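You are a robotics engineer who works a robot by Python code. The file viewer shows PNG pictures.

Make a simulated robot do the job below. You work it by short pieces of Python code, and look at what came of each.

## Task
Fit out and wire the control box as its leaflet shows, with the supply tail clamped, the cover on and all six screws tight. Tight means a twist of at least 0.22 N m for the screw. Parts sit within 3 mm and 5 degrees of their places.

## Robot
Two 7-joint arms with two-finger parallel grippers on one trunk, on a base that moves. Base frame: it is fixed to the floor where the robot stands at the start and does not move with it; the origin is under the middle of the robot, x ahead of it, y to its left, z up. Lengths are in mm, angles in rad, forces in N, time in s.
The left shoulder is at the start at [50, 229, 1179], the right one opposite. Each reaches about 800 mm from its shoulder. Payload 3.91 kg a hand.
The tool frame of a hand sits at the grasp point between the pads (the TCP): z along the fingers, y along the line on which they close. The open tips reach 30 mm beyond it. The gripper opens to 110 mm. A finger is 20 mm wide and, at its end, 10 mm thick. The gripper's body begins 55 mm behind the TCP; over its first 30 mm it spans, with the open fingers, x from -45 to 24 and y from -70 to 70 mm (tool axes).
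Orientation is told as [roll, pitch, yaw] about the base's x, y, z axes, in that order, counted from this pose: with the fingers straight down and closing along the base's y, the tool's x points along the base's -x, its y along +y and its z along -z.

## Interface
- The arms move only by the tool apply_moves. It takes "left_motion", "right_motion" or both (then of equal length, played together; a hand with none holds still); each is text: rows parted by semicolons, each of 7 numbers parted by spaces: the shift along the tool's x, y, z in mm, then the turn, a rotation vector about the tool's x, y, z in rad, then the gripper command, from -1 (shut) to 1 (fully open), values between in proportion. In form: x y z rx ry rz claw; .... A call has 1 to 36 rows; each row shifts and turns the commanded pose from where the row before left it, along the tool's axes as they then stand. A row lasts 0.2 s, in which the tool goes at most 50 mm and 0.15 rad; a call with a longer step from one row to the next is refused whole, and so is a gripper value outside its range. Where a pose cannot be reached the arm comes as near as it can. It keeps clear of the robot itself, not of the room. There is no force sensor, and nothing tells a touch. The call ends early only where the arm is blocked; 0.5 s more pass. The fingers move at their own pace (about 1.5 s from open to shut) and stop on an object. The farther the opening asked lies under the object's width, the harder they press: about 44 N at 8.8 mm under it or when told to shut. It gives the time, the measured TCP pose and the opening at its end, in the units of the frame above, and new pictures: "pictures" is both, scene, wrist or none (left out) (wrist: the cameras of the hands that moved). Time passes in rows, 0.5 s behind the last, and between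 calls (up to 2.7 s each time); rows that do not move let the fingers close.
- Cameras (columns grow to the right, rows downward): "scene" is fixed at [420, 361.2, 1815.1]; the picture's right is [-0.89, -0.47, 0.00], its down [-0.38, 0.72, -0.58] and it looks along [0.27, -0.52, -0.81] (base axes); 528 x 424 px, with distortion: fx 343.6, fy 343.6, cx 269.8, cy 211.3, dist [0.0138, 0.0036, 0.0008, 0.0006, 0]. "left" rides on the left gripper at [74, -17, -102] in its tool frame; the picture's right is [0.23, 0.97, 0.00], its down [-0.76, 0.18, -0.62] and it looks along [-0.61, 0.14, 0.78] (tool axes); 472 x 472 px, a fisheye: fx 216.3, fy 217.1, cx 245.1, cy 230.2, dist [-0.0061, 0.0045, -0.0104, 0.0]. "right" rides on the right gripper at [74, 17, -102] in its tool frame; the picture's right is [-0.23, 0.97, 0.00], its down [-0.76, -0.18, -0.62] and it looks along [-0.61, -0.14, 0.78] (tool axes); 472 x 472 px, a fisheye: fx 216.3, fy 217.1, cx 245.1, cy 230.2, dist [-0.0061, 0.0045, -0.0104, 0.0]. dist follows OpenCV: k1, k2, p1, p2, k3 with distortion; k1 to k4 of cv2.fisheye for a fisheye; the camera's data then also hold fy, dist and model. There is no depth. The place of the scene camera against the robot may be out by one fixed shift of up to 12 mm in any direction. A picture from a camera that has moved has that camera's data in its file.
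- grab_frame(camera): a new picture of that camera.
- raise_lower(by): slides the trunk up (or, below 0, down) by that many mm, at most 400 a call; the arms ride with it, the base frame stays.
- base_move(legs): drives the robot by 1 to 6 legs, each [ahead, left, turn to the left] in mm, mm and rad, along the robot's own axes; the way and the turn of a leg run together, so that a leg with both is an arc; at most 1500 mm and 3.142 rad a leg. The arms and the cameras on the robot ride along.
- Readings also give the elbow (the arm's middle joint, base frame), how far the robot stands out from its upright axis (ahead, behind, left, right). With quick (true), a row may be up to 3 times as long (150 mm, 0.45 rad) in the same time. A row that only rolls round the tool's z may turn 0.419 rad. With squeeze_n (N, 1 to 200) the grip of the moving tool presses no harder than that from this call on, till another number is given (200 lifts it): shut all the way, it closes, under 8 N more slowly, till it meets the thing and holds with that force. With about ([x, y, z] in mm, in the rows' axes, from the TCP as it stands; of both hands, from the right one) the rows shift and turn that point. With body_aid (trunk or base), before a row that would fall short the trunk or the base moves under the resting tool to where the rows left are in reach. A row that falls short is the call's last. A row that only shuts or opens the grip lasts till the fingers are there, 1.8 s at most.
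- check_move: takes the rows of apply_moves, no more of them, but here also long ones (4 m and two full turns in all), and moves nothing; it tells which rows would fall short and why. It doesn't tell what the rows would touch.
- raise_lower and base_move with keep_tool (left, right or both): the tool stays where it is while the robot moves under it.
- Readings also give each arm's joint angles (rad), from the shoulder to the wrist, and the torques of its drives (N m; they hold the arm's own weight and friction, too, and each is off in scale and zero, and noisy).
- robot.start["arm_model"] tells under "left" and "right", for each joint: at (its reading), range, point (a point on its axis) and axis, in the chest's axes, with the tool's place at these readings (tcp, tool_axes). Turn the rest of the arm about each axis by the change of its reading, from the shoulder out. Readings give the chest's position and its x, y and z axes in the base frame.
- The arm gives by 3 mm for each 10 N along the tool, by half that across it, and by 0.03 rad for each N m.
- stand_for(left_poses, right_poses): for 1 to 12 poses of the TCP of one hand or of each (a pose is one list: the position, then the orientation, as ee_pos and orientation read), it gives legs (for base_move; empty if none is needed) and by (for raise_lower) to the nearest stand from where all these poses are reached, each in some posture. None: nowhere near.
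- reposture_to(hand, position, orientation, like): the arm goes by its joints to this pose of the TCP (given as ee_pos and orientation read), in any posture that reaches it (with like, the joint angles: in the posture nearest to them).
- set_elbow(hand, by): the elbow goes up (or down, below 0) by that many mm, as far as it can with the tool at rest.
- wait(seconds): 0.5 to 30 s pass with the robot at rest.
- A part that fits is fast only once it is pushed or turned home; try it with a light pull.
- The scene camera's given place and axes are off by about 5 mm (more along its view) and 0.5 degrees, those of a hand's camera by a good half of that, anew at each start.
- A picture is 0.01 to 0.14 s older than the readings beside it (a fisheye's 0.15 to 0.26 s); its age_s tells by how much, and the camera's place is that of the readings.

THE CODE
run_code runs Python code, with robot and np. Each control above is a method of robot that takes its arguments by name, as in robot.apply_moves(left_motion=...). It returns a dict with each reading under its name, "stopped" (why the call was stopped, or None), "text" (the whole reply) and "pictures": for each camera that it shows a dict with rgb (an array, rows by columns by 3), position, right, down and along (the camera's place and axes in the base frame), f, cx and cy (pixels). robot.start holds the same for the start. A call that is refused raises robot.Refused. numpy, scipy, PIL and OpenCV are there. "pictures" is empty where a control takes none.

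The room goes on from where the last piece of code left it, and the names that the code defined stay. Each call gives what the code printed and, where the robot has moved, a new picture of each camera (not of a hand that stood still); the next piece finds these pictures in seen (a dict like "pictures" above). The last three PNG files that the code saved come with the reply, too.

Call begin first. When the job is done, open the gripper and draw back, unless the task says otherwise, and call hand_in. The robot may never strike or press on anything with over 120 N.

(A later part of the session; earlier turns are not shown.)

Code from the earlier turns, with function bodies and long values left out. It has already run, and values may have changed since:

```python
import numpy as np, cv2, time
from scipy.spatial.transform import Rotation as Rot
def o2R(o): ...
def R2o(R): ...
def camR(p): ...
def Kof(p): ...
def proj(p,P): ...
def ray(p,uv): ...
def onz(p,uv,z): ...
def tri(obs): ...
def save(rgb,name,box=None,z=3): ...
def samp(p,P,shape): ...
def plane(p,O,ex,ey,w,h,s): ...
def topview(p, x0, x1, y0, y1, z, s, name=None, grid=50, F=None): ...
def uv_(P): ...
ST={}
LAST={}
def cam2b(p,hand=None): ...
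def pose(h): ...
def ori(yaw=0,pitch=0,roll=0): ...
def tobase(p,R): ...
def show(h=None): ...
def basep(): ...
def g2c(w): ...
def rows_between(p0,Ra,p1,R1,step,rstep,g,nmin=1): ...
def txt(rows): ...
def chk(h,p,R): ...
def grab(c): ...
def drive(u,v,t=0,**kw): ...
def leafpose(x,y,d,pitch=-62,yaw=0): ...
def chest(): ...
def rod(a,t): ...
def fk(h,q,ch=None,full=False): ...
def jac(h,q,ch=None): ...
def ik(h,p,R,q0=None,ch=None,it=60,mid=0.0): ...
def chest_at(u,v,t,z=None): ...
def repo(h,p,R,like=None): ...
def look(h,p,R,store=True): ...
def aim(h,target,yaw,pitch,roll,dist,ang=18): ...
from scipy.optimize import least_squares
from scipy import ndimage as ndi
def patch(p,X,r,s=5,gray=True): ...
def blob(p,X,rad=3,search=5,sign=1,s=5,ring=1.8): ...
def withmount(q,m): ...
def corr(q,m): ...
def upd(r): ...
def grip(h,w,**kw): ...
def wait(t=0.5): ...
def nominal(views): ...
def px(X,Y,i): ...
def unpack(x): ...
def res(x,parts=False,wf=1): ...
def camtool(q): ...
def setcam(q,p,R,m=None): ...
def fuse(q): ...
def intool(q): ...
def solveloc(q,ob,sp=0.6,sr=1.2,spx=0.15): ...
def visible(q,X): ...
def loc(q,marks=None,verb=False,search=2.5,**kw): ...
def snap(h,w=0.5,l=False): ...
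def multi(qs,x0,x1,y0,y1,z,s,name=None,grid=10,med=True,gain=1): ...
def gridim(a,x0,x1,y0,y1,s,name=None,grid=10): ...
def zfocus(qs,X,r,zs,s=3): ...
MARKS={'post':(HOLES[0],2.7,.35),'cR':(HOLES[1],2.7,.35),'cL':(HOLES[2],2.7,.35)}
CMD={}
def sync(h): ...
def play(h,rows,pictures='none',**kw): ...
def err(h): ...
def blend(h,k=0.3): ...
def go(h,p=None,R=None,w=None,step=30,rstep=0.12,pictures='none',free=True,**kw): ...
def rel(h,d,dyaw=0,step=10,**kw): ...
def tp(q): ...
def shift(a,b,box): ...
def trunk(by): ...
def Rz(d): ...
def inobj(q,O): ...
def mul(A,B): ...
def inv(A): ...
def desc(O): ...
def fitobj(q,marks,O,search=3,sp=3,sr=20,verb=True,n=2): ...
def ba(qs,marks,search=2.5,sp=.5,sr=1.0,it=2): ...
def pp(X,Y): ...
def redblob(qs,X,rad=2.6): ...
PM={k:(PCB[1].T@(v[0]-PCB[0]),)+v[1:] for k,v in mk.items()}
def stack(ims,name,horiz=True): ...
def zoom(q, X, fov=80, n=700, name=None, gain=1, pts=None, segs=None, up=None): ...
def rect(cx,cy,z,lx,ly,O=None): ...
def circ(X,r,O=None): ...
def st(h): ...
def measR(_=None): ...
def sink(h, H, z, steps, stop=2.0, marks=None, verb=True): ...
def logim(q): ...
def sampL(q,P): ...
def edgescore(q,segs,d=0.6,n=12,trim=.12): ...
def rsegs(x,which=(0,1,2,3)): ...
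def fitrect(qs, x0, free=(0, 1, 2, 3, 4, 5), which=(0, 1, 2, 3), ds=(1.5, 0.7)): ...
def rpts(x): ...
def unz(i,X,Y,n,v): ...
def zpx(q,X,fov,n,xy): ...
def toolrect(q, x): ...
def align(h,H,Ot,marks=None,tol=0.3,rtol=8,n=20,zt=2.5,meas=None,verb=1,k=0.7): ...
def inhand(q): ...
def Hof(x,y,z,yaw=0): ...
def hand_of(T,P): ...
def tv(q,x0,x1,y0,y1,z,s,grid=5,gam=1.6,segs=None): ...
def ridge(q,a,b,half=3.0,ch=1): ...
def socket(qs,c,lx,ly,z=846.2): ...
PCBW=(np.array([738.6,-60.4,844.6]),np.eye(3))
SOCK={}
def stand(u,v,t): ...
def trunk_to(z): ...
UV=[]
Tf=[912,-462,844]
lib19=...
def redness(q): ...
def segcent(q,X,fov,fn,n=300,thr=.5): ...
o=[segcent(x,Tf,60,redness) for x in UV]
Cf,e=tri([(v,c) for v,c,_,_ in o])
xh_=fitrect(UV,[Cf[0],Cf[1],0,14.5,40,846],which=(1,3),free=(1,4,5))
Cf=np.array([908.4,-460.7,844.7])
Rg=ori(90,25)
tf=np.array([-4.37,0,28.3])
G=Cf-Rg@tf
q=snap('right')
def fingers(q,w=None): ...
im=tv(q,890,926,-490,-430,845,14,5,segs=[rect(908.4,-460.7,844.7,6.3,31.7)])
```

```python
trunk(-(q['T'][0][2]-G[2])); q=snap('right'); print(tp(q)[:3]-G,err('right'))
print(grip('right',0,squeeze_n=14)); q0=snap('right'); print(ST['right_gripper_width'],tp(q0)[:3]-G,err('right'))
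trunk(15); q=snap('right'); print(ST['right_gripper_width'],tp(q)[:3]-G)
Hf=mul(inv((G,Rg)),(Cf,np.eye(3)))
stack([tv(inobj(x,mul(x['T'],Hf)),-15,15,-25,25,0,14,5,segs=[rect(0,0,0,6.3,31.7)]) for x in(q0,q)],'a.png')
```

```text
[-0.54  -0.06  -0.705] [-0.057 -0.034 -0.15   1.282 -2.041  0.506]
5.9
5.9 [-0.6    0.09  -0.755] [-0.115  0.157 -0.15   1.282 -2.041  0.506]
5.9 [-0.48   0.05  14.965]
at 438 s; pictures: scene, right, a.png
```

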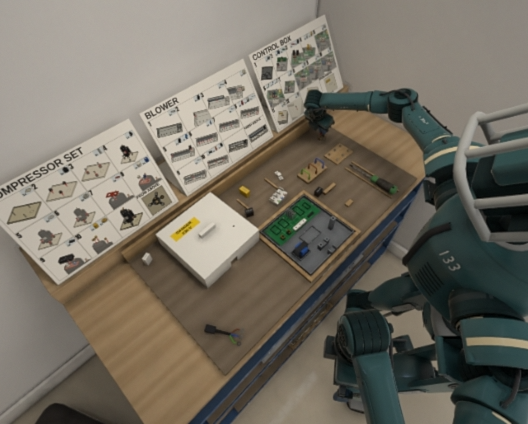

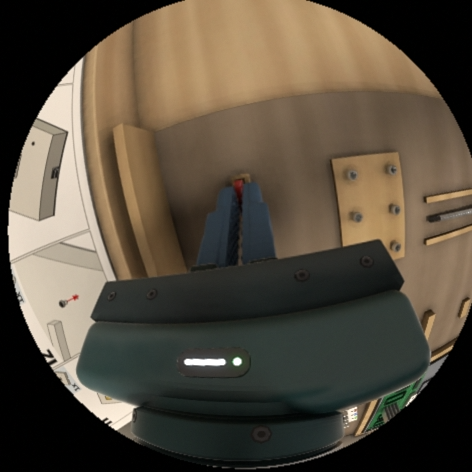

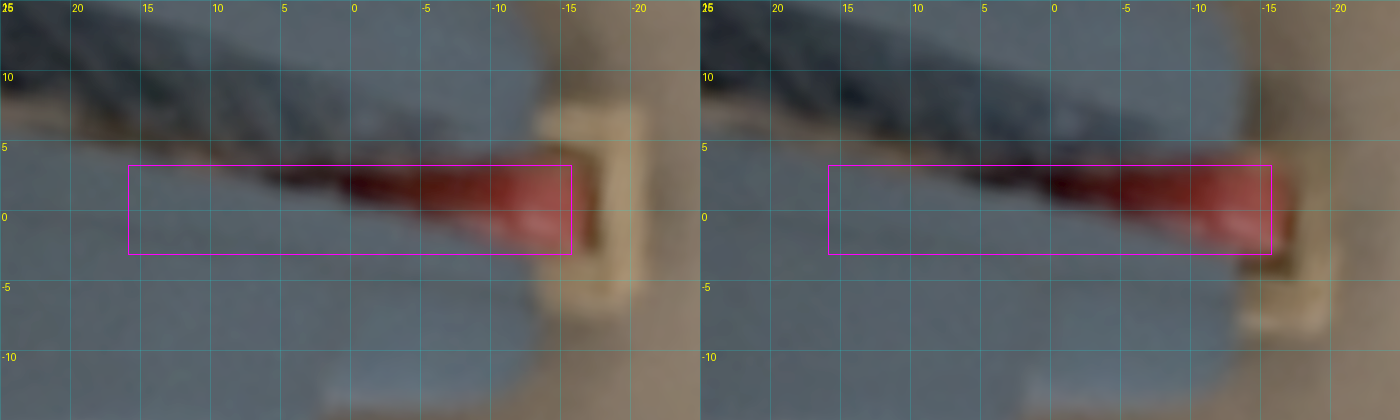

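```python
H=mul(Hf,(np.array([.3,-.45,.5]),np.eye(3))); Z=np.array([683.1,1.55,856.3]); Rt=Rz(180)
rel('right',[0,0,70],step=15); go('right',[800,-250,990],ori(-180,25),step=25)
Tt=mul((Z+[0,0,70],Rt),inv(H)); go('right',*Tt,step=25); show('right')
Tt=mul((Z+[0,0,9],Rt),inv(H)); go('right',*Tt,step=12); q=snap('right',l=True)
q,O=align('right',H,(Z+[0,0,9],Rt),tol=.25,verb=2)
stack([tv(q,668,698,-24,28,857.5,14,5,segs=[rect(0,0,0,6.3,31.7,O),rect(683.1,1.55,857.5,6.8,32.9)]),tv(inobj(q,O),-15,15,-25,25,0,14,5,segs=[rect(0,0,0,6.3,31.7)])],'a.png')
```

```text
right [685.  -6. 954.] rpy [  0.   24.9 -90.1] w 5.9 q [ 1.4   1.04 -1.53  2.01 -1.7   1.08  0.01] el [ 668. -385. 1146.]
loc: no marks
align: no marks
Traceback (most recent call last):
  File "code54", line 6, in <module>
    stack([tv(q,668,698,-24,28,857.5,14,5,segs=[rect(0,0,0,6.3,31.7,O),rect(683.1,1.55,857.5,6.8,32.9)]),tv(inobj(q,O),-15,15,-25,25,0,14,5,segs=[rect(0,0,0,6.3,31.7)])],'a.png')
                                                                                                            ~~~~~^^^^^
TypeError: 'NoneType' object is not subscriptable
at 449 s; pictures: scene, right
```

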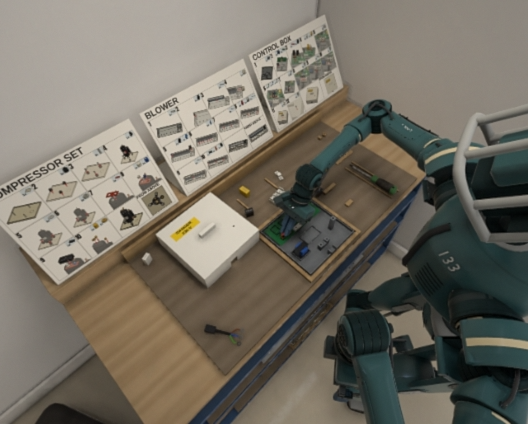

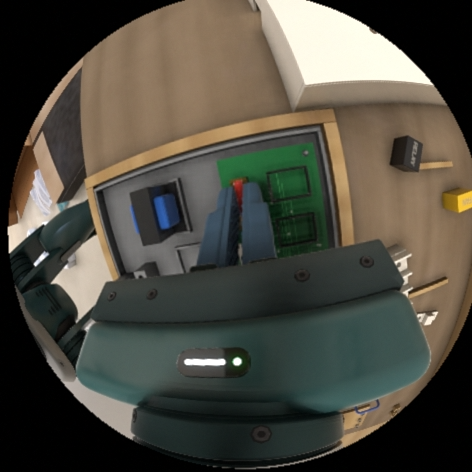

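```python
lib20=r'''
def sockridges(n,which=(0,1,2,3)):
    c=SOCK[n]; P=rect(c[0],c[1],846.2,c[2],c[3]); return [(P[i],P[i+1]) for i in which]
def locr(q,ridges,marks=None,verb=False,sp=1.,sr=[1.2,1.2,2.5]):
    p,R=q['T']; r=q
    def mk(d): return setcam(q,p+d[:3],Rot.from_rotvec(d[3:]/1000).as_matrix()@R)
    for it in range(2):
        uv=np.array([proj(r,ridge(r,a,b))[0] for a,b in ridges]); ob=[]
        for k,(X,rad,thr) in (marks or {}).items():
            if not visible(r,X): continue
            P,u_,sc=blob(r,X,rad,2,np.sign(thr))
            if sc>abs(thr) and np.linalg.norm(P-X)<1.7: ob.append((X,u_))
        def f(d):
            c=mk(d); e=[]
            for (a,b),u_ in zip(ridges,uv):
                t=(b-a)/np.linalg.norm(b-a); e.append((onz(c,u_,a[2])-a)@np.array([-t[1],t[0],0])/.12)
            for X,u_ in ob: e+=list((proj(c,X)[0]-u_)/.15)
            return np.r_[e,d[:3]/sp,d[3:]/sr]
        so=least_squares(f,np.zeros(6),loss='soft_l1',f_scale=1.5); r=mk(so.x)
    r['loc']=(so.x,so.fun[:-6]*.12)
    if verb: print('locr',so.x.round(2),r['loc'][1].round(2))
    return r
'''
exec(lib20); open('lib.py','a').write(lib20)
RG=sockridges('rL')+sockridges('rR',(0,3))
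mf=lambda q: mul(locr(q,RG)['T'],H)
q=locr(snap('right'),RG,verb=True)
q,O=align('right',H,(Z+[0,0,9],Rt),tol=.25,verb=2,meas=mf); q=locr(q,RG,verb=True)
stack([tv(q,668,745,-45,32,857.5,9,5,segs=[rect(0,0,0,6.3,31.7,O),rect(683.1,1.55,857.5,6.8,32.9)]),tv(inobj(q,O),-15,15,-25,25,0,14,5,segs=[rect(0,0,0,6.3,31.7)])],'a.png')
```

```text
locr [ 0.6  -1.08 -1.73 -0.08  0.07 -0.5 ] [ 0.22 -0.11  0.36 -0.09  0.01 -0.  ]
align 0 [-1.27 -1.57  0.84] [ 0.8 -0.1 -1.6]
align 1 [ 0.1   1.53 -0.72] [ 0.8 -1.5 -3. ]
align 2 [0.59 0.91 0.1 ] [ 1.6 -0.5 -2.8]
align 3 [ 0.7  -0.57 -0.65] [ 1.5 -1.1 -2.7]
align 4 [ 0.04 -0.   -0.2 ] [ 1.4  0.1 -1.2]
locr [-0.03 -1.06 -0.91 -0.01  0.06 -1.36] [-0.01 -0.11  0.06 -0.02  0.07 -0.06]
at 454 s; pictures: scene, a.png
```

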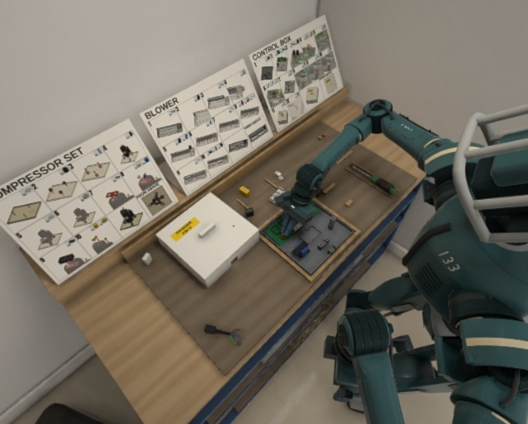

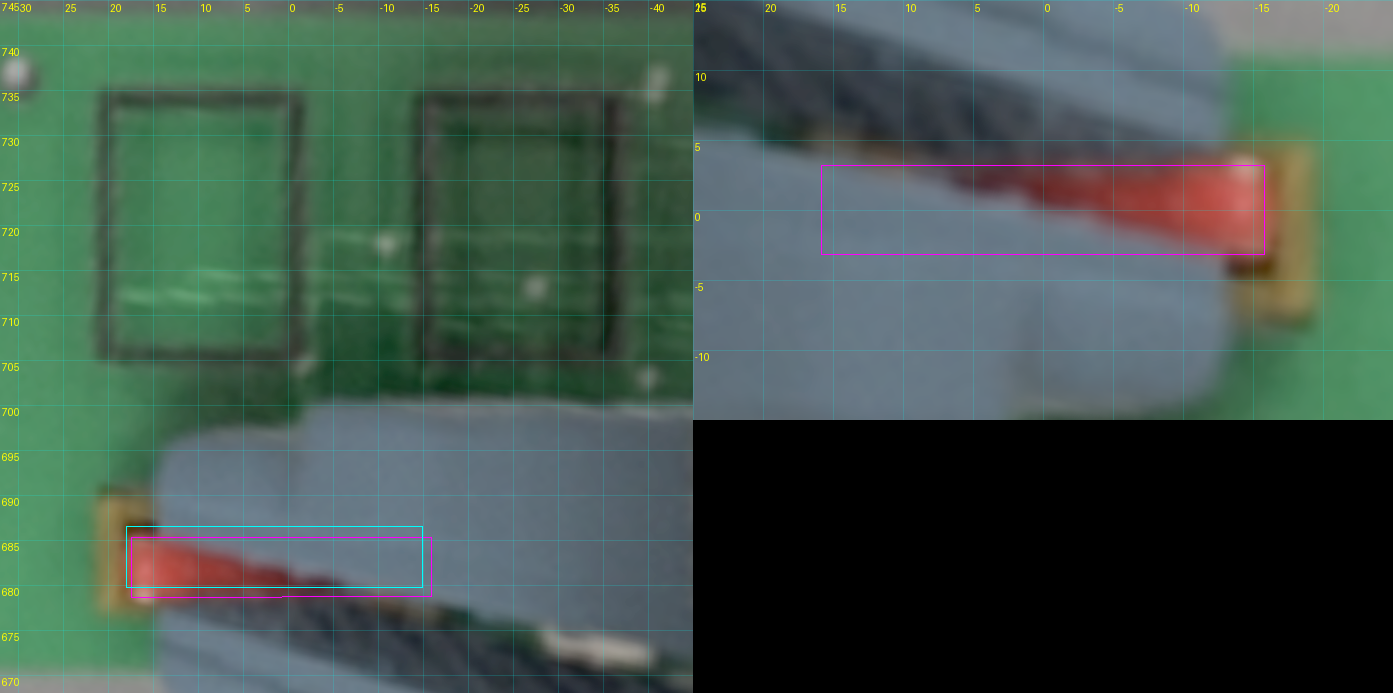

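```python
lib21=r'''
def sink(h,H,z,steps,stop=2.0,lf=None,verb=True):
    q=snap(h,0); q=lf(q) if lf else q; off=q['T'][0]-CMD[h][0]; t0=np.array(ST[h+'_joint torques'])
    for d in steps:
        trunk(-d); q=snap(h,0)
        if lf is not None: q=lf(q)
        O=mul(q['T'],H); e=q['T'][0]-CMD[h][0]
        if verb: print('sink %.1f'%d,(O[0]-z).round(2),'lag',(e-off).round(1),'F',force(h,t0).round(1),'w',ST[h+'_gripper_width'])
        if (e-off)[2]>stop: break
    return q,O
def force(h,t0):
    J=jac(h,ST[h+'_joint angles'])[:3]/1000; dt=np.array(ST[h+'_joint torques'])-t0
    w=1/np.array([.3,.3,.2,.2,.08,.08,.08]); return -np.linalg.lstsq(J.T*w[:,None],dt*w,rcond=None)[0]
LM=lambda q: loc(q,sp=1.2,sr=[1.2,1.2,2.5])
'''
exec(lib21); open('lib.py','a').write(lib21)
q,O=sink('right',H,Z,[3,2,2,2,1.5,1.5],stop=2.2,lf=lambda q:locr(q,RG))
stack([tv(q,668,698,-24,28,857.5,14,5,segs=[rect(0,0,0,6.3,31.7,O),rect(683.1,1.55,857.5,6.8,32.9)]),tv(inobj(q,O),-15,15,-25,25,0,14,5,segs=[rect(0,0,0,6.3,31.7)])],'a.png')
```

```text
sink 3.0 [ 0.18 -0.28  7.91] lag [ 0.2 -0.3  1.8] F [-0.2 -1.3  1.1] w 5.9
sink 2.0 [ 0.24 -0.31  4.57] lag [ 0.3 -0.3  0.4] F [ 0.5  0.7 -1.3] w 5.9
sink 2.0 [-0.38 -0.16  2.02] lag [-0.3 -0.1 -0.1] F [-0.9 -1.5  2.5] w 5.9
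sink 2.0 [-0.31 -0.09  1.58] lag [-0.3 -0.2  1.4] F [-0.5 -0.5  3. ] w 5.9
sink 1.5 [-0.29 -0.    1.2 ] lag [-0.3 -0.1  2.5] F [-0.5 -0.7  4.4] w 5.9
at 457 s; pictures: scene, right, left, a.png
```

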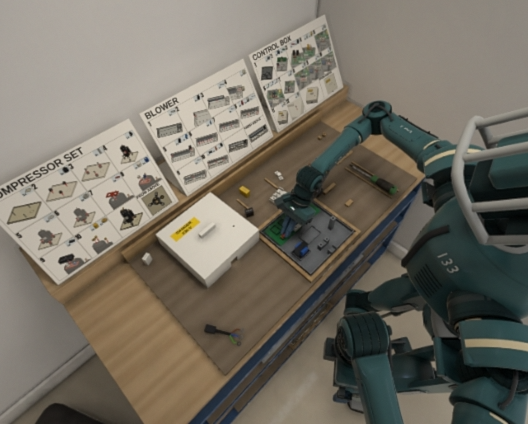

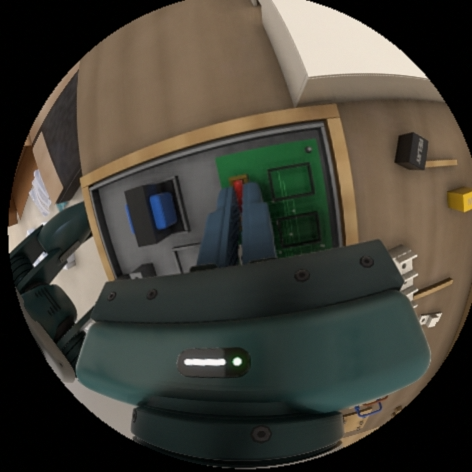

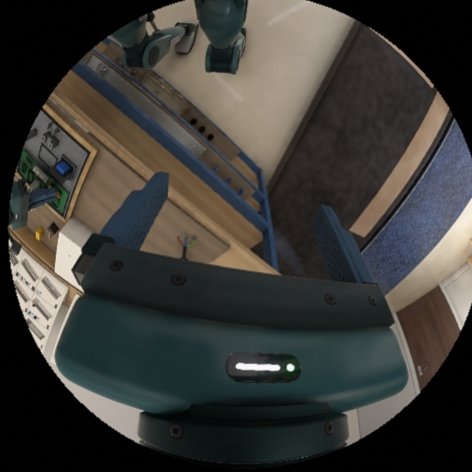

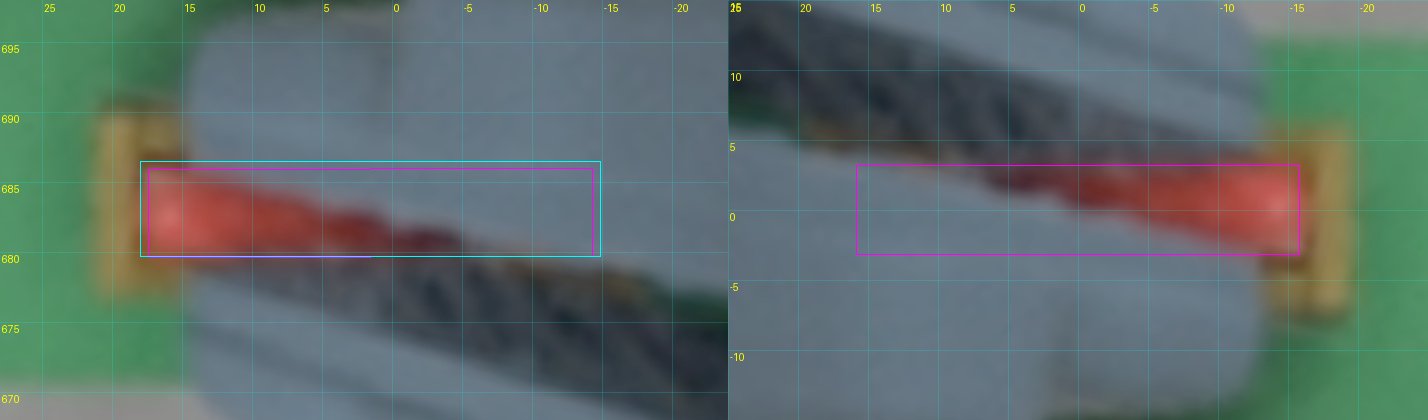

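```python
q,O=sink('right',H,Z,[1.5,1.5,1.5],stop=5,lf=lambda q:locr(q,RG)); qa=q
q,O=sink('right',H,Z,[-4,-2,-1.5,-1.5],stop=5,lf=lambda q:locr(q,RG))
stack([tv(x,668,698,-24,28,857.5,14,5) for x in(qa,q)],'a.png')
```

```text
sink 1.5 [-0.31  0.23  0.35] lag [0.  0.2 0.7] F [0.1 0.7 0.7] w 5.9
sink 1.5 [-0.22  0.28 -0.49] lag [0.1 0.3 1.3] F [0.1 0.4 0.4] w 5.9
sink 1.5 [-0.37  0.39 -1.2 ] lag [-0.1  0.3  2.1] F [-0.7 -1.8  5.4] w 5.9
sink -4.0 [-0.36  0.44 -1.21] lag [ 0.1  0.1 -4. ] F [ 1.5  3.2 -7.7] w 5.9
sink -2.0 [-0.31  0.42 -1.19] lag [ 0.2  0.2 -5.9] F [  1.6   4.1 -13. ] w 5.9
sink -1.5 [-0.27  0.43 -1.36] lag [ 0.2  0.2 -7.6] F [  1.4   2.6 -14.6] w 5.9
sink -1.5 [-0.38  0.48 -1.94] lag [ 0.1  0.3 -9.7] F [  0.7   2.7 -15.5] w 5.9
at 461 s; pictures: scene, left, a.png
```

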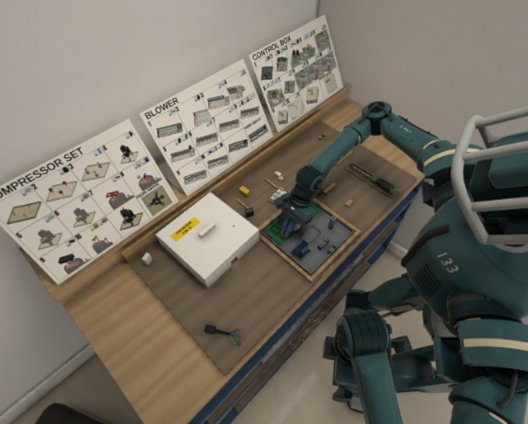

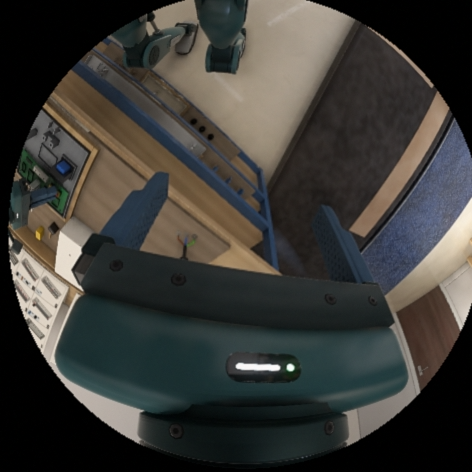

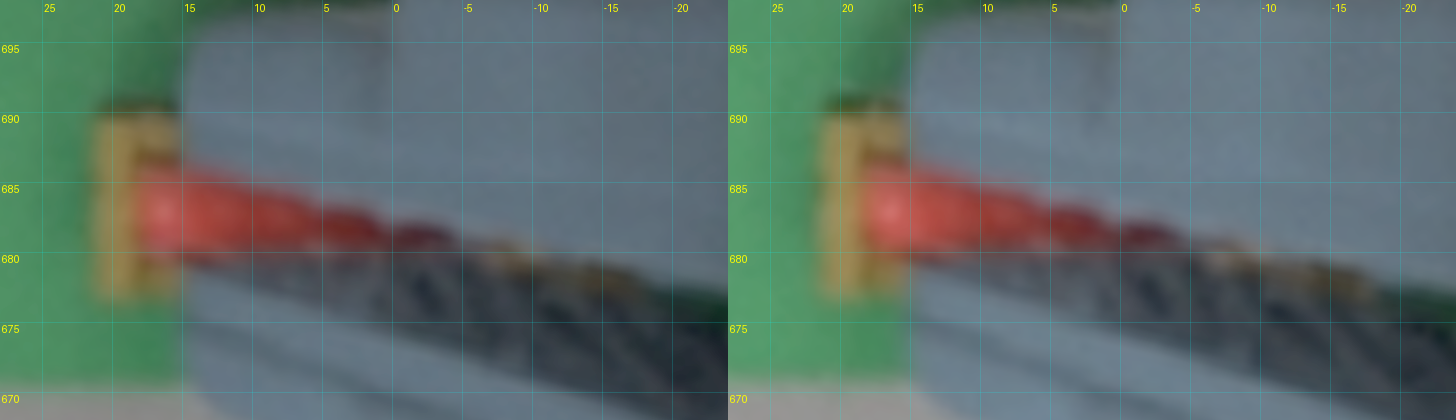

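```python
q,O=sink('right',H,Z,[6,3,1.5],stop=15,lf=lambda q:locr(q,RG)); trunk(5)
grip('right',18,squeeze_n=40); rel('right',[0,0,50],step=12); go('right',[683,-20,945],ori(-90,0),w=70); a=snap('right',l=True)
go('right',[650,0,950],ori(0,-25)); b=snap('right',l=True); go('right',[690,0,945],ori(0,0)); c=snap('right',l=True)
o=[segcent(x,Z,50,lambda v:redness(v)) for x in (a,b,c)]; print(tri([(v,c_) for v,c_,_,_ in o]))
stack([zoom(x,Z,55,450,None,1.6) for x in(a,b,c)],'a.png')
```

```text
sink 6.0 [-0.37  0.47 -1.18] lag [-0.  -0.1  6.6] F [-0.  -2.3  9.4] w 5.9
sink 3.0 [-0.42  0.5  -1.12] lag [-0.2 -0.3  9.6] F [ 0.4 -2.2 13.9] w 5.9
sink 1.5 [-0.38  0.62 -1.17] lag [-0.1 -0.2 11. ] F [ 0.3 -3.4 17. ] w 5.9
loc ['cL', 'hL', 'hM', 'hR'] [-0.15  0.41 -0.5   0.31  0.27  0.74] res 0.14
loc ['post', 'cR', 'cL', 'hL', 'hM', 'hR'] [-0.84 -0.07  0.52 -0.32  0.76  0.73] res 0.12
loc ['cR', 'cL', 'hL', 'hM', 'hR'] [-0.2  -1.07  0.57 -0.34  0.77  2.48] res 0.12
(array([683.033,   1.967, 856.402]), [0.1, 0.1, 0.2])
at 474 s; pictures: scene, right, left, a.png
```

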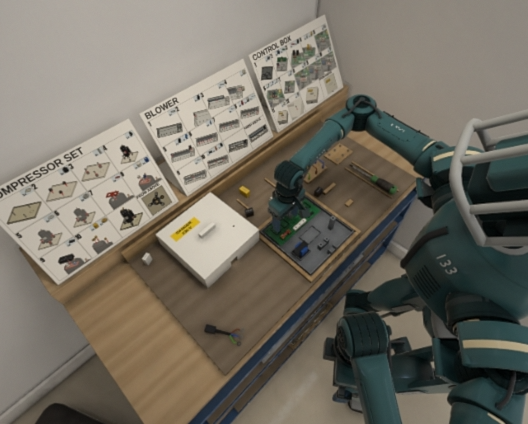

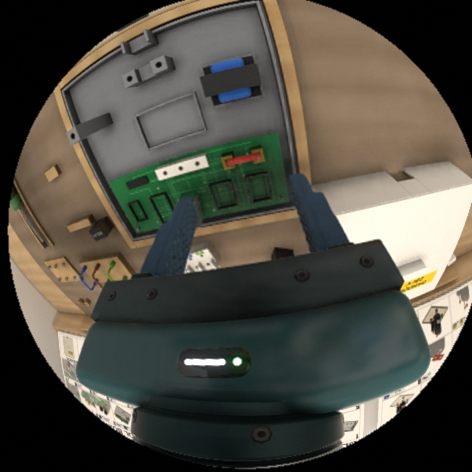

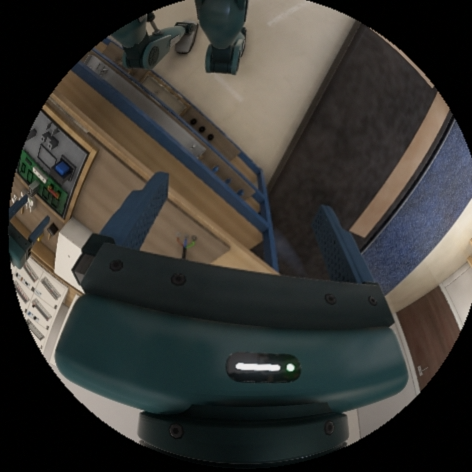

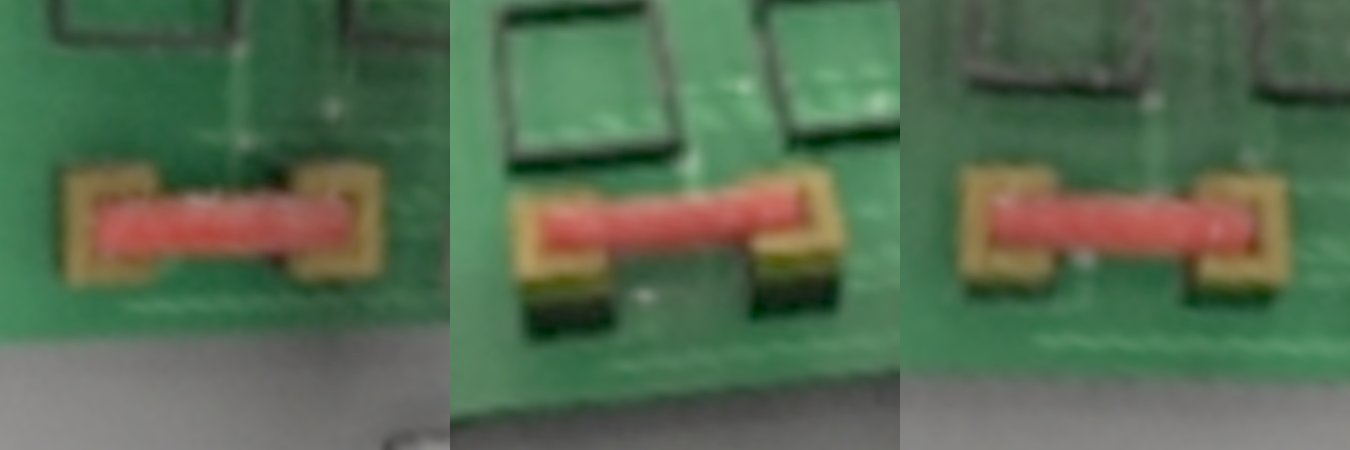

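```python
def views(h,T_,lst,w=100):
    out=[]
    for yaw,pitch,dist,ang in lst:
        p,R=aim(h,T_,yaw,pitch,0,dist,ang); t=chk(h,p,R)
        if not t.startswith('every'): print('skip',yaw,p.round(),t[:120]); continue
        go(h,p,R,w=w); out.append(snap(h))
    return out
go('right',[700,-150,960],ori(0))
RA=views('right',[728,-218,856],[(0,0,200,12),(-90,0,200,25),(-170,0,200,22)])
go('right',[780,-80,975],ori(-120))
RB=views('right',[838,18,856],[(-130,0,215,15),(-60,0,225,25),(10,-5,225,25)])
stack([tv(x,700,755,-245,-190,857,7,10) for x in RA],'a.png'); stack([tv(x,812,867,-10,45,857,7,10) for x in RB],'b.png')
```

```text
at 495 s; pictures: scene, right, a.png, b.png
```

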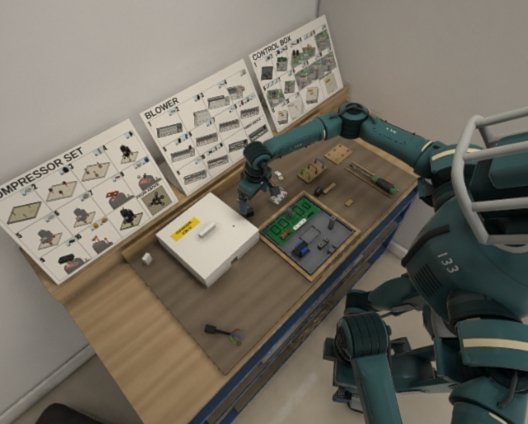

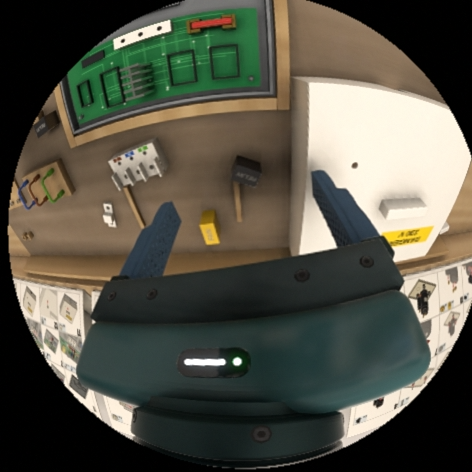

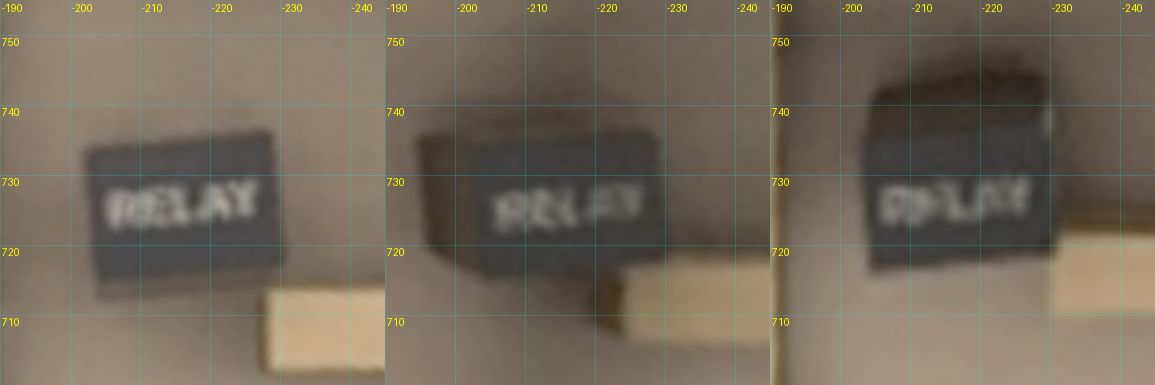

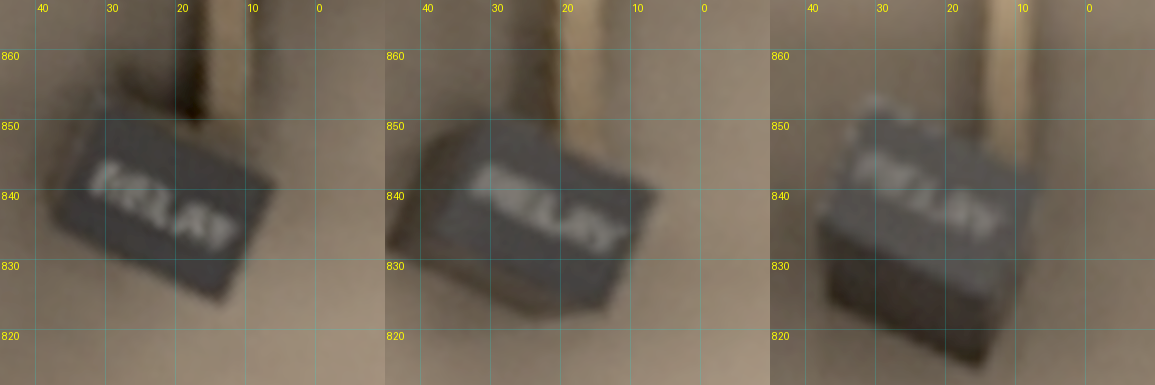

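```python
xA=fitrect(RA,[726,-216.2,5,19,27.5,857.5]); xB=fitrect(RB,[838,22,-24,19,27.5,857.5]); print(xA,xB)
stack([zoom(x,[xA[0],xA[1],xA[5]],50,280,None,1.8,segs=[rpts(xA)]) for x in RA]+[zoom(x,[xB[0],xB[1],xB[5]],50,280,None,1.8,segs=[rpts(xB)]) for x in RB],'a.png')
lib22=r'''
def approach(h,x,yaw,depth,w,off=(0,0)):
    # x: top rectangle; fingertips go 'depth' under the top
    R=ori(yaw); G=np.array([x[0],x[1],x[5]-depth+30])+Rz(yaw)@np.array([off[0],off[1],0])
    t=chk(h,G,R)
    if not t.startswith('every'): print(t); return None
    p=CMD[h][0]
    go(h,np.r_[G[:2],max(G[2]+depth+25,min(p[2],G[2]+80))],R,w=w); go(h,G+[0,0,depth+8],R,step=15); grip(h,w); q=snap(h)
    x1=fitrect([q],x,free=(0,1,2),ds=(1.2,.7)); sc=edgescore(q,rsegs(x1)); print('seen',(x1-x)[:3].round(2),sc.round(2))
    if np.abs((x1-x)[:2]).max()>2.5 or np.sort(sc)[1]<.08: print('part not where expected'); return None
    G[:2]+=(x1-x)[:2]-(q['T'][0]-CMD[h][0])[:2]
    go(h,G,R,step=6,free=False); q=snap(h); x2=fitrect([q],x1,free=(0,1,2),ds=(1.,.7)); sc=edgescore(q,rsegs(x2)); print('at grasp',hand_of(q['T'],[x2[0],x2[1],x2[5]]).round(2),sc.round(2))
    return q,x2,sc
'''
exec(lib22); open('lib.py','a').write(lib22)
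r=approach('right',xB,xB[2]-90,14,34)
if r: q,x2,sc=r; zoom(q,[x2[0],x2[1],x2[5]],70,500,'b.png',1.8,segs=[rpts(x2)],up=-q['T'][1][:,0])
```

```text
[ 725.842 -216.666    6.158   19.411   27.455  855.553] [837.358  21.974 -23.221  18.298  27.148 857.589]
seen [ 1.09  0.52 -1.36] [0.62 1.12 1.01 0.09]
at grasp [ -0.86  -0.74 -14.62] [0.81 1.29 1.06 0.1 ]
at 503 s; pictures: scene, right, a.png, b.png
```

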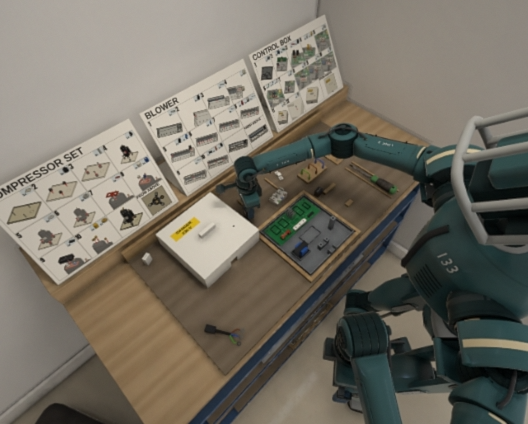

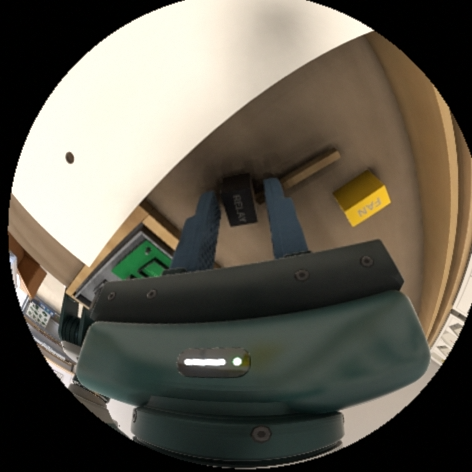

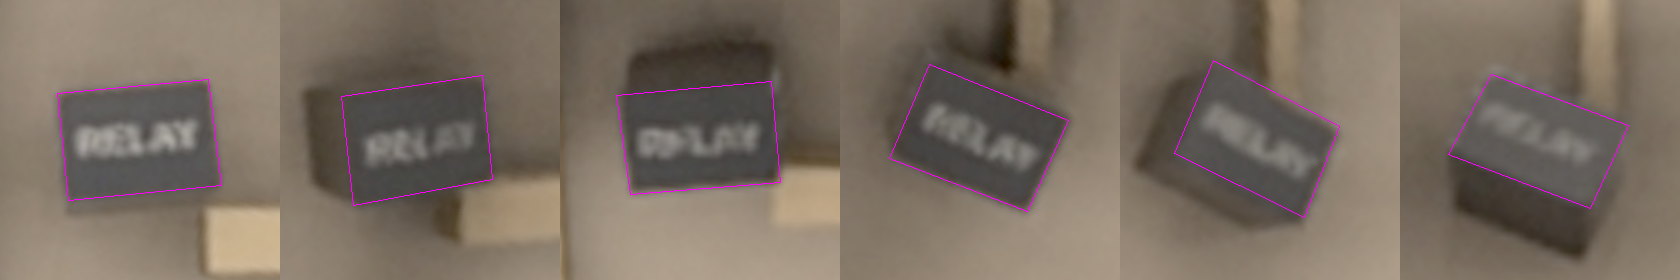

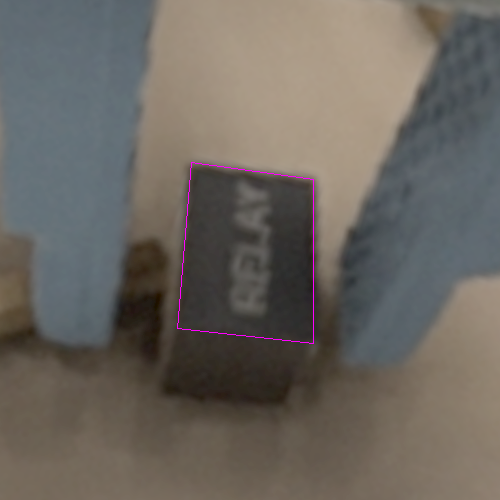

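```python
lib23=r'''
ZM=832.6
def takebox(h,x2,lx,ly,sq=30):
    w=grip(h,0,squeeze_n=sq); q=snap(h); zt=hand_of(q['T'],[x2[0],x2[1],x2[5]]); zb=hand_of(q['T'],[x2[0],x2[1],ZM])[2]; print('w',ST[h+'_gripper_width'],zt.round(2),round(zb,2))
    rel(h,[0,0,15],step=6); rel(h,[0,0,85],step=20)
    return zt,zb
def measbox(h,zt,zb,lx,ly,name='a.png'):
    q=snap(h); qh=inhand(q)
    xt=fitrect([qh],[zt[0],0,0,lx,ly,zt[2]],free=(0,),which=(0,2),ds=(1.,.6)); xb=fitrect([qh],[xt[0],0,0,lx,ly,zb],free=(0,),which=(2,),ds=(1.,.6))
    print('top',xt.round(2),'bottom',xb.round(2))
    stack([tv(qh,-lx/2-8,lx/2+8,-22,22,zb,12,5,1.8,segs=[rpts(xb),rpts(xt)]),tv(qh,-lx/2-8,lx/2+8,-22,22,zt[2],12,5,1.8,segs=[rpts(xb),rpts(xt)])],name)
    return xt,xb
'''
exec(lib23); open('lib.py','a').write(lib23)
zt,zb=takebox('right',x2,27.3,19.2)
go('right',[720.7,-28.5,960],ori(0),step=20); xt,xb=measbox('right',zt,zb,27.3,19.2)
```

```text
w 19.1 [ -1.76  -0.67 -16.43] -41.42
top [  0.01   0.     0.    27.3   19.2  -16.43] bottom [  0.5    0.     0.    27.3   19.2  -41.42]
at 511 s; pictures: scene, right, a.png
```

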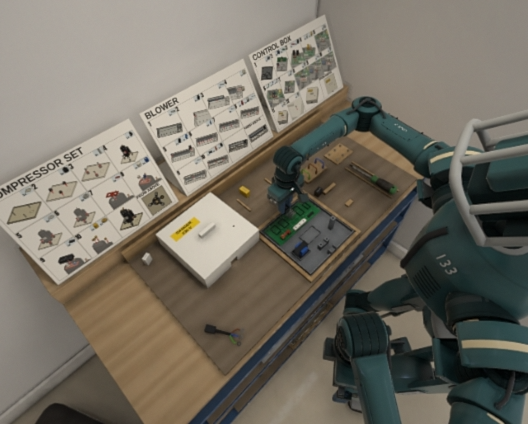

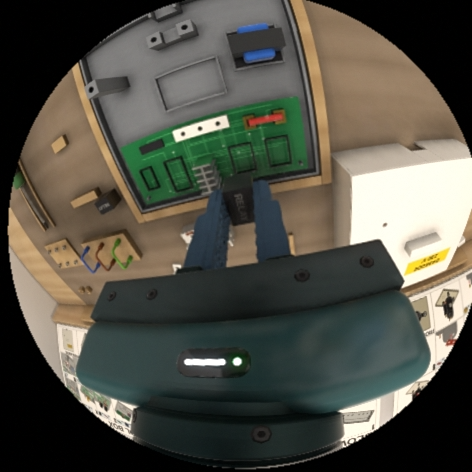

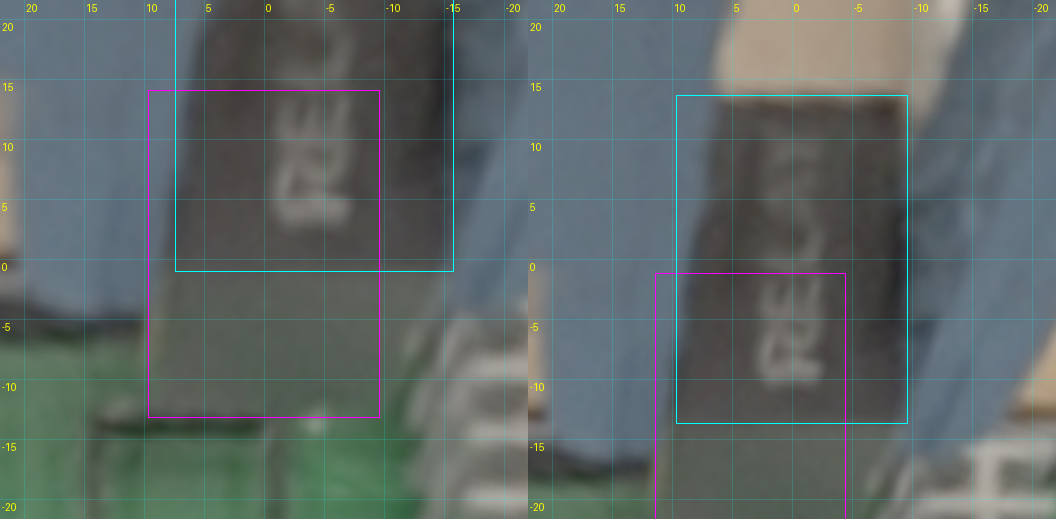

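```python
for k in PM:
    if k[0]=='d': MARKS[k]=(PCBW[0]+PM[k][0],1.3,-.2)
def sub(*ks): return {k:MARKS[k] for k in ks}
MK=sub('post','cR','cL','hL','hM','hR','d4','d5','d8','d3')
LK=lambda q: loc(q,MK,sp=1.2,sr=[1.2,1.2,2.5])
H=Hof(-.1,0,-40.5); Z=np.r_[SOCK['rR'][:2],844.6]
Tt=mul((Z+[0,0,7],np.eye(3)),inv(H)); go('right',Tt[0]+[0,0,35],Tt[1]); go('right',*Tt,step=8); q=loc(snap('right'),MK,verb=True)
q,O=align('right',H,(Z+[0,0,7],np.eye(3)),MK,tol=.25)
qh=inhand(q); a=tv(qh,-22,22,-22,22,-40.5,12,5,1.8,segs=[rect(-.1,0,-40.5,27.3,19.2)])
q,O=sink('right',H,Z,[O[0][2]-Z[2]-4,2,2,2,2,2],stop=3,lf=LK)
stack([a,tv(q,698,742,-50,-6,846,12,5,1.8,segs=[rect(0,0,0,27.3,19.2,O)])],'a.png')
```

```text
loc ['hL', 'hM', 'hR', 'd4', 'd5', 'd8'] [-0.92 -0.46 -0.25 -0.3   0.12  0.69] res 0.12
align 0 [ 0.53 -0.91  0.32] [-0.3  0.4  2.2]
align 6 [ 0.23 -0.01 -1.16] [-1.7  1.   1.8]
sink 4.2 [-0.05  0.17  3.91] lag [ 0.2  0.2 -0.1] F [-0.4 -0.7  1.3] w 19.1
sink 2.0 [-0.29  0.05  3.28] lag [0.  0.2 1.3] F [-0.8 -0.4  0.7] w 19.1
sink 2.0 [-0.35  0.06  1.67] lag [-0.1 -0.   1.7] F [-1.3  0.   1.9] w 19.1
sink 2.0 [-0.65  0.12  0.74] lag [-0.4  0.   2.8] F [-1.4 -2.1  7.1] w 19.1
sink 2.0 [-0.64  0.08  0.68] lag [-0.4 -0.   4.7] F [-1.7 -3.4 11.2] w 19.1
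at 524 s; pictures: scene, right, left, a.png
```

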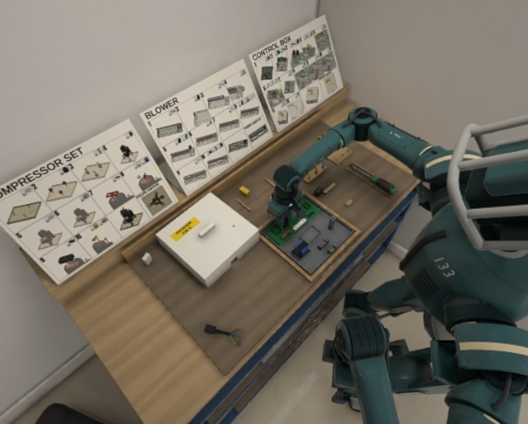

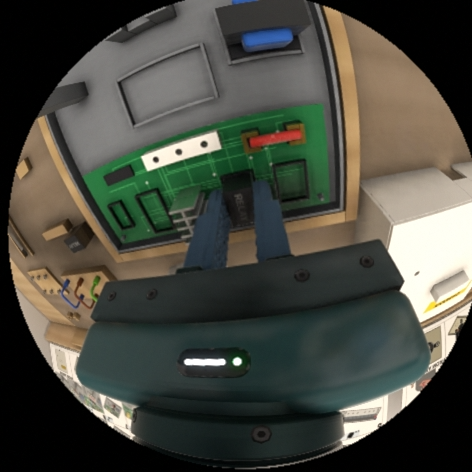

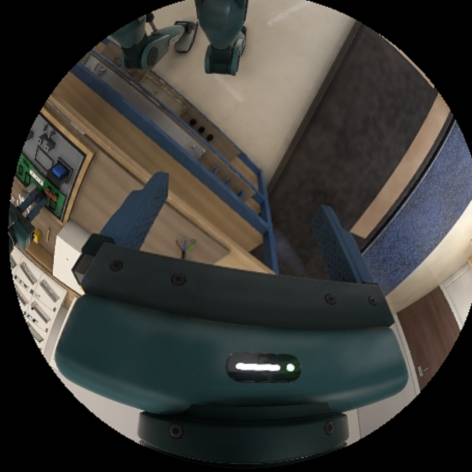

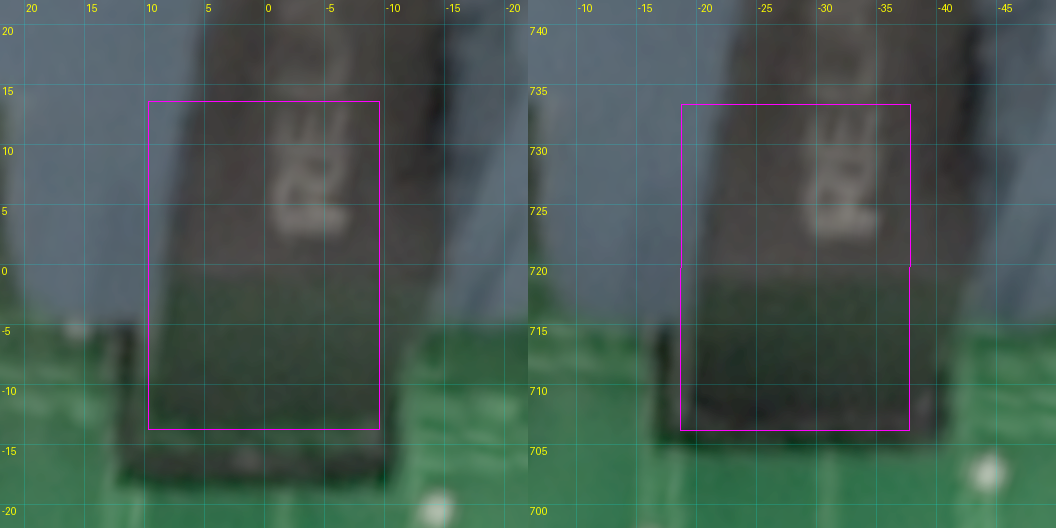

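```python
lib24=r'''
def home(h,H,Z,lag,lf,press=7.5,pull=3.5):
    q,O=sink(h,H,Z,[max(press-lag,.6)],stop=99,lf=lf); z0=O[0][2]
    q,O=sink(h,H,Z,[-(press-1),-(1+pull)],stop=99,lf=lf); print('rose against the box by %.2f'%(O[0][2]-z0))
    trunk(-(pull+1.5)); return O[0][2]-z0
'''
exec(lib24); open('lib.py','a').write(lib24)
d=home('right',H,Z,4.7,LK)
grip('right',25); rel('right',[0,0,50],step=8); q=snap('right'); q=LK(q); print(fitrect([q],[720.7,-28.5,0,27.3,19.2,869.2],free=(0,1,2)))
go('right',[725,-150,960],ori(-40),w=34)
r=approach('right',np.r_[xA[:5],857],xA[2]-90,13,34)
if r: q,x2,sc=r; zoom(q,[x2[0],x2[1],x2[5]],70,500,'b.png',1.8,segs=[rpts(x2)],up=-q['T'][1][:,0])
```

```text
sink 2.8 [-0.66  0.1   0.72] lag [-0.   0.   2.8] F [ 0.5 -0.1  2.9] w 19.1
sink -6.5 [-0.66  0.08  0.75] lag [ 0.  -0.  -6.5] F [  1.6   3.  -11.5] w 19.1
sink -4.5 [-0.62  0.06  0.75] lag [ -0.   0. -11.] F [  1.    4.4 -18.9] w 19.1
rose against the box by 0.04
[721.17  -26.763   0.452  27.3    19.2   869.2  ]
seen [-0.33  0.18 -0.96] [0.52 0.31 0.18 0.12]
at grasp [  2.01  -0.2  -16.15] [0.81 0.42 0.23 0.18]
at 537 s; pictures: scene, right, left, b.png
```

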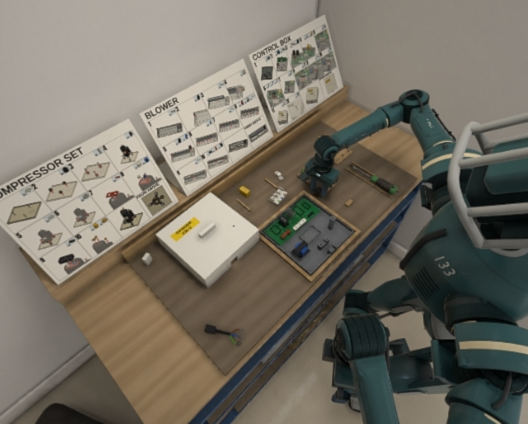

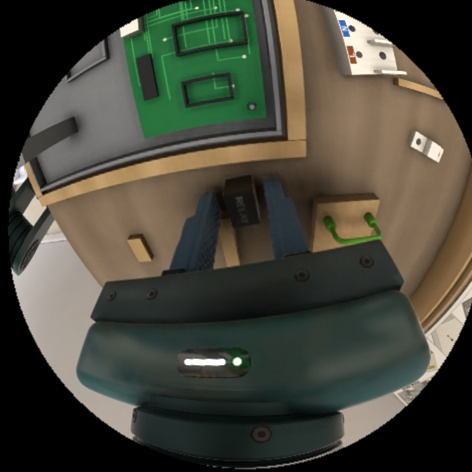

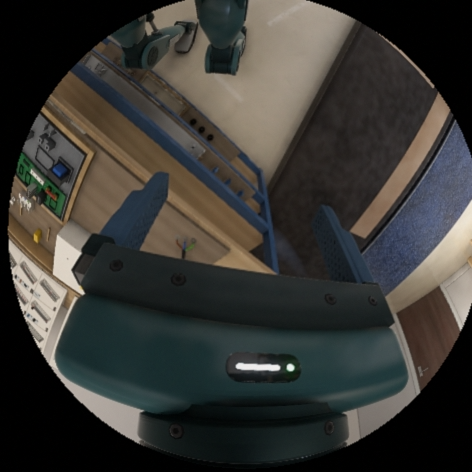

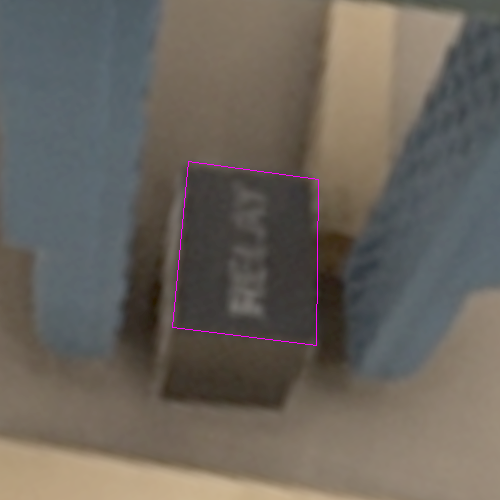

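```python
z_a=hand_of(q['T'],[x2[0],x2[1],ZM])[2]
zt,zb=takebox('right',x2,27.3,19.2); zb=(zb+z_a)/2; zt[2]=zb+25
go('right',[720.7,9.2,965],ori(0),step=20); xt,xb=measbox('right',zt,zb,27.3,19.2,'b.png')
H=Hof(xt[0]+.3,0,zb); Z=np.r_[SOCK['rL'][:2],844.6]; MK=sub('post','cR','cL','hL','hM','hR','d4','d5','d8')
Tt=mul((Z+[0,0,7],np.eye(3)),inv(H)); go('right',Tt[0]+[0,0,35],Tt[1]); go('right',*Tt,step=8); q=loc(snap('right'),MK,verb=True)
q,O=align('right',H,(Z+[0,0,7],np.eye(3)),MK,tol=.25)
qh=inhand(q); a=tv(qh,-22,22,-22,22,zb,12,5,1.8,segs=[rect(xt[0]+.3,0,zb,27.3,19.2)])
q,O=sink('right',H,Z,[O[0][2]-Z[2]-4,2,2,2,2,2],stop=3,lf=LK)
stack([a,tv(q,698,742,-12,32,846,12,5,1.8,segs=[rect(0,0,0,27.3,19.2,O)])],'a.png')
```

```text
w 19.0 [  1.91  -0.2  -16.21] -40.61
top [  1.05   0.     0.    27.3   19.2  -15.58] bottom [  2.62   0.     0.    27.3   19.2  -40.58]
loc ['hL', 'hM', 'hR', 'd4', 'd5', 'd8'] [-1.31 -1.1  -0.35 -0.25 -0.14 -0.  ] res 0.18
align 0 [ 1.38 -0.59  0.63] [ 3.5  1.4 -2.1]
align 19 [0.75 0.05 0.24] [ 4.3  1.3 -2.2]
sink 2.8 [-0.81 -0.17  5.82] lag [-0.  -0.2  1.8] F [-0.5 -0.6  0.9] w 19.0
sink 2.0 [-0.64 -0.15  4.41] lag [ 0.1 -0.1  2.4] F [-0.7 -0.3  0.1] w 19.0
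sink 2.0 [-0.97  0.07  1.53] lag [-0.1  0.   1.5] F [-1.3 -0.6  2.1] w 19.0
sink 2.0 [-1.25  0.17  1.11] lag [-0.4  0.2  3.1] F [-2.7 -2.8  6.2] w 19.0
at 568 s; pictures: scene, right, left, b.png, a.png
```

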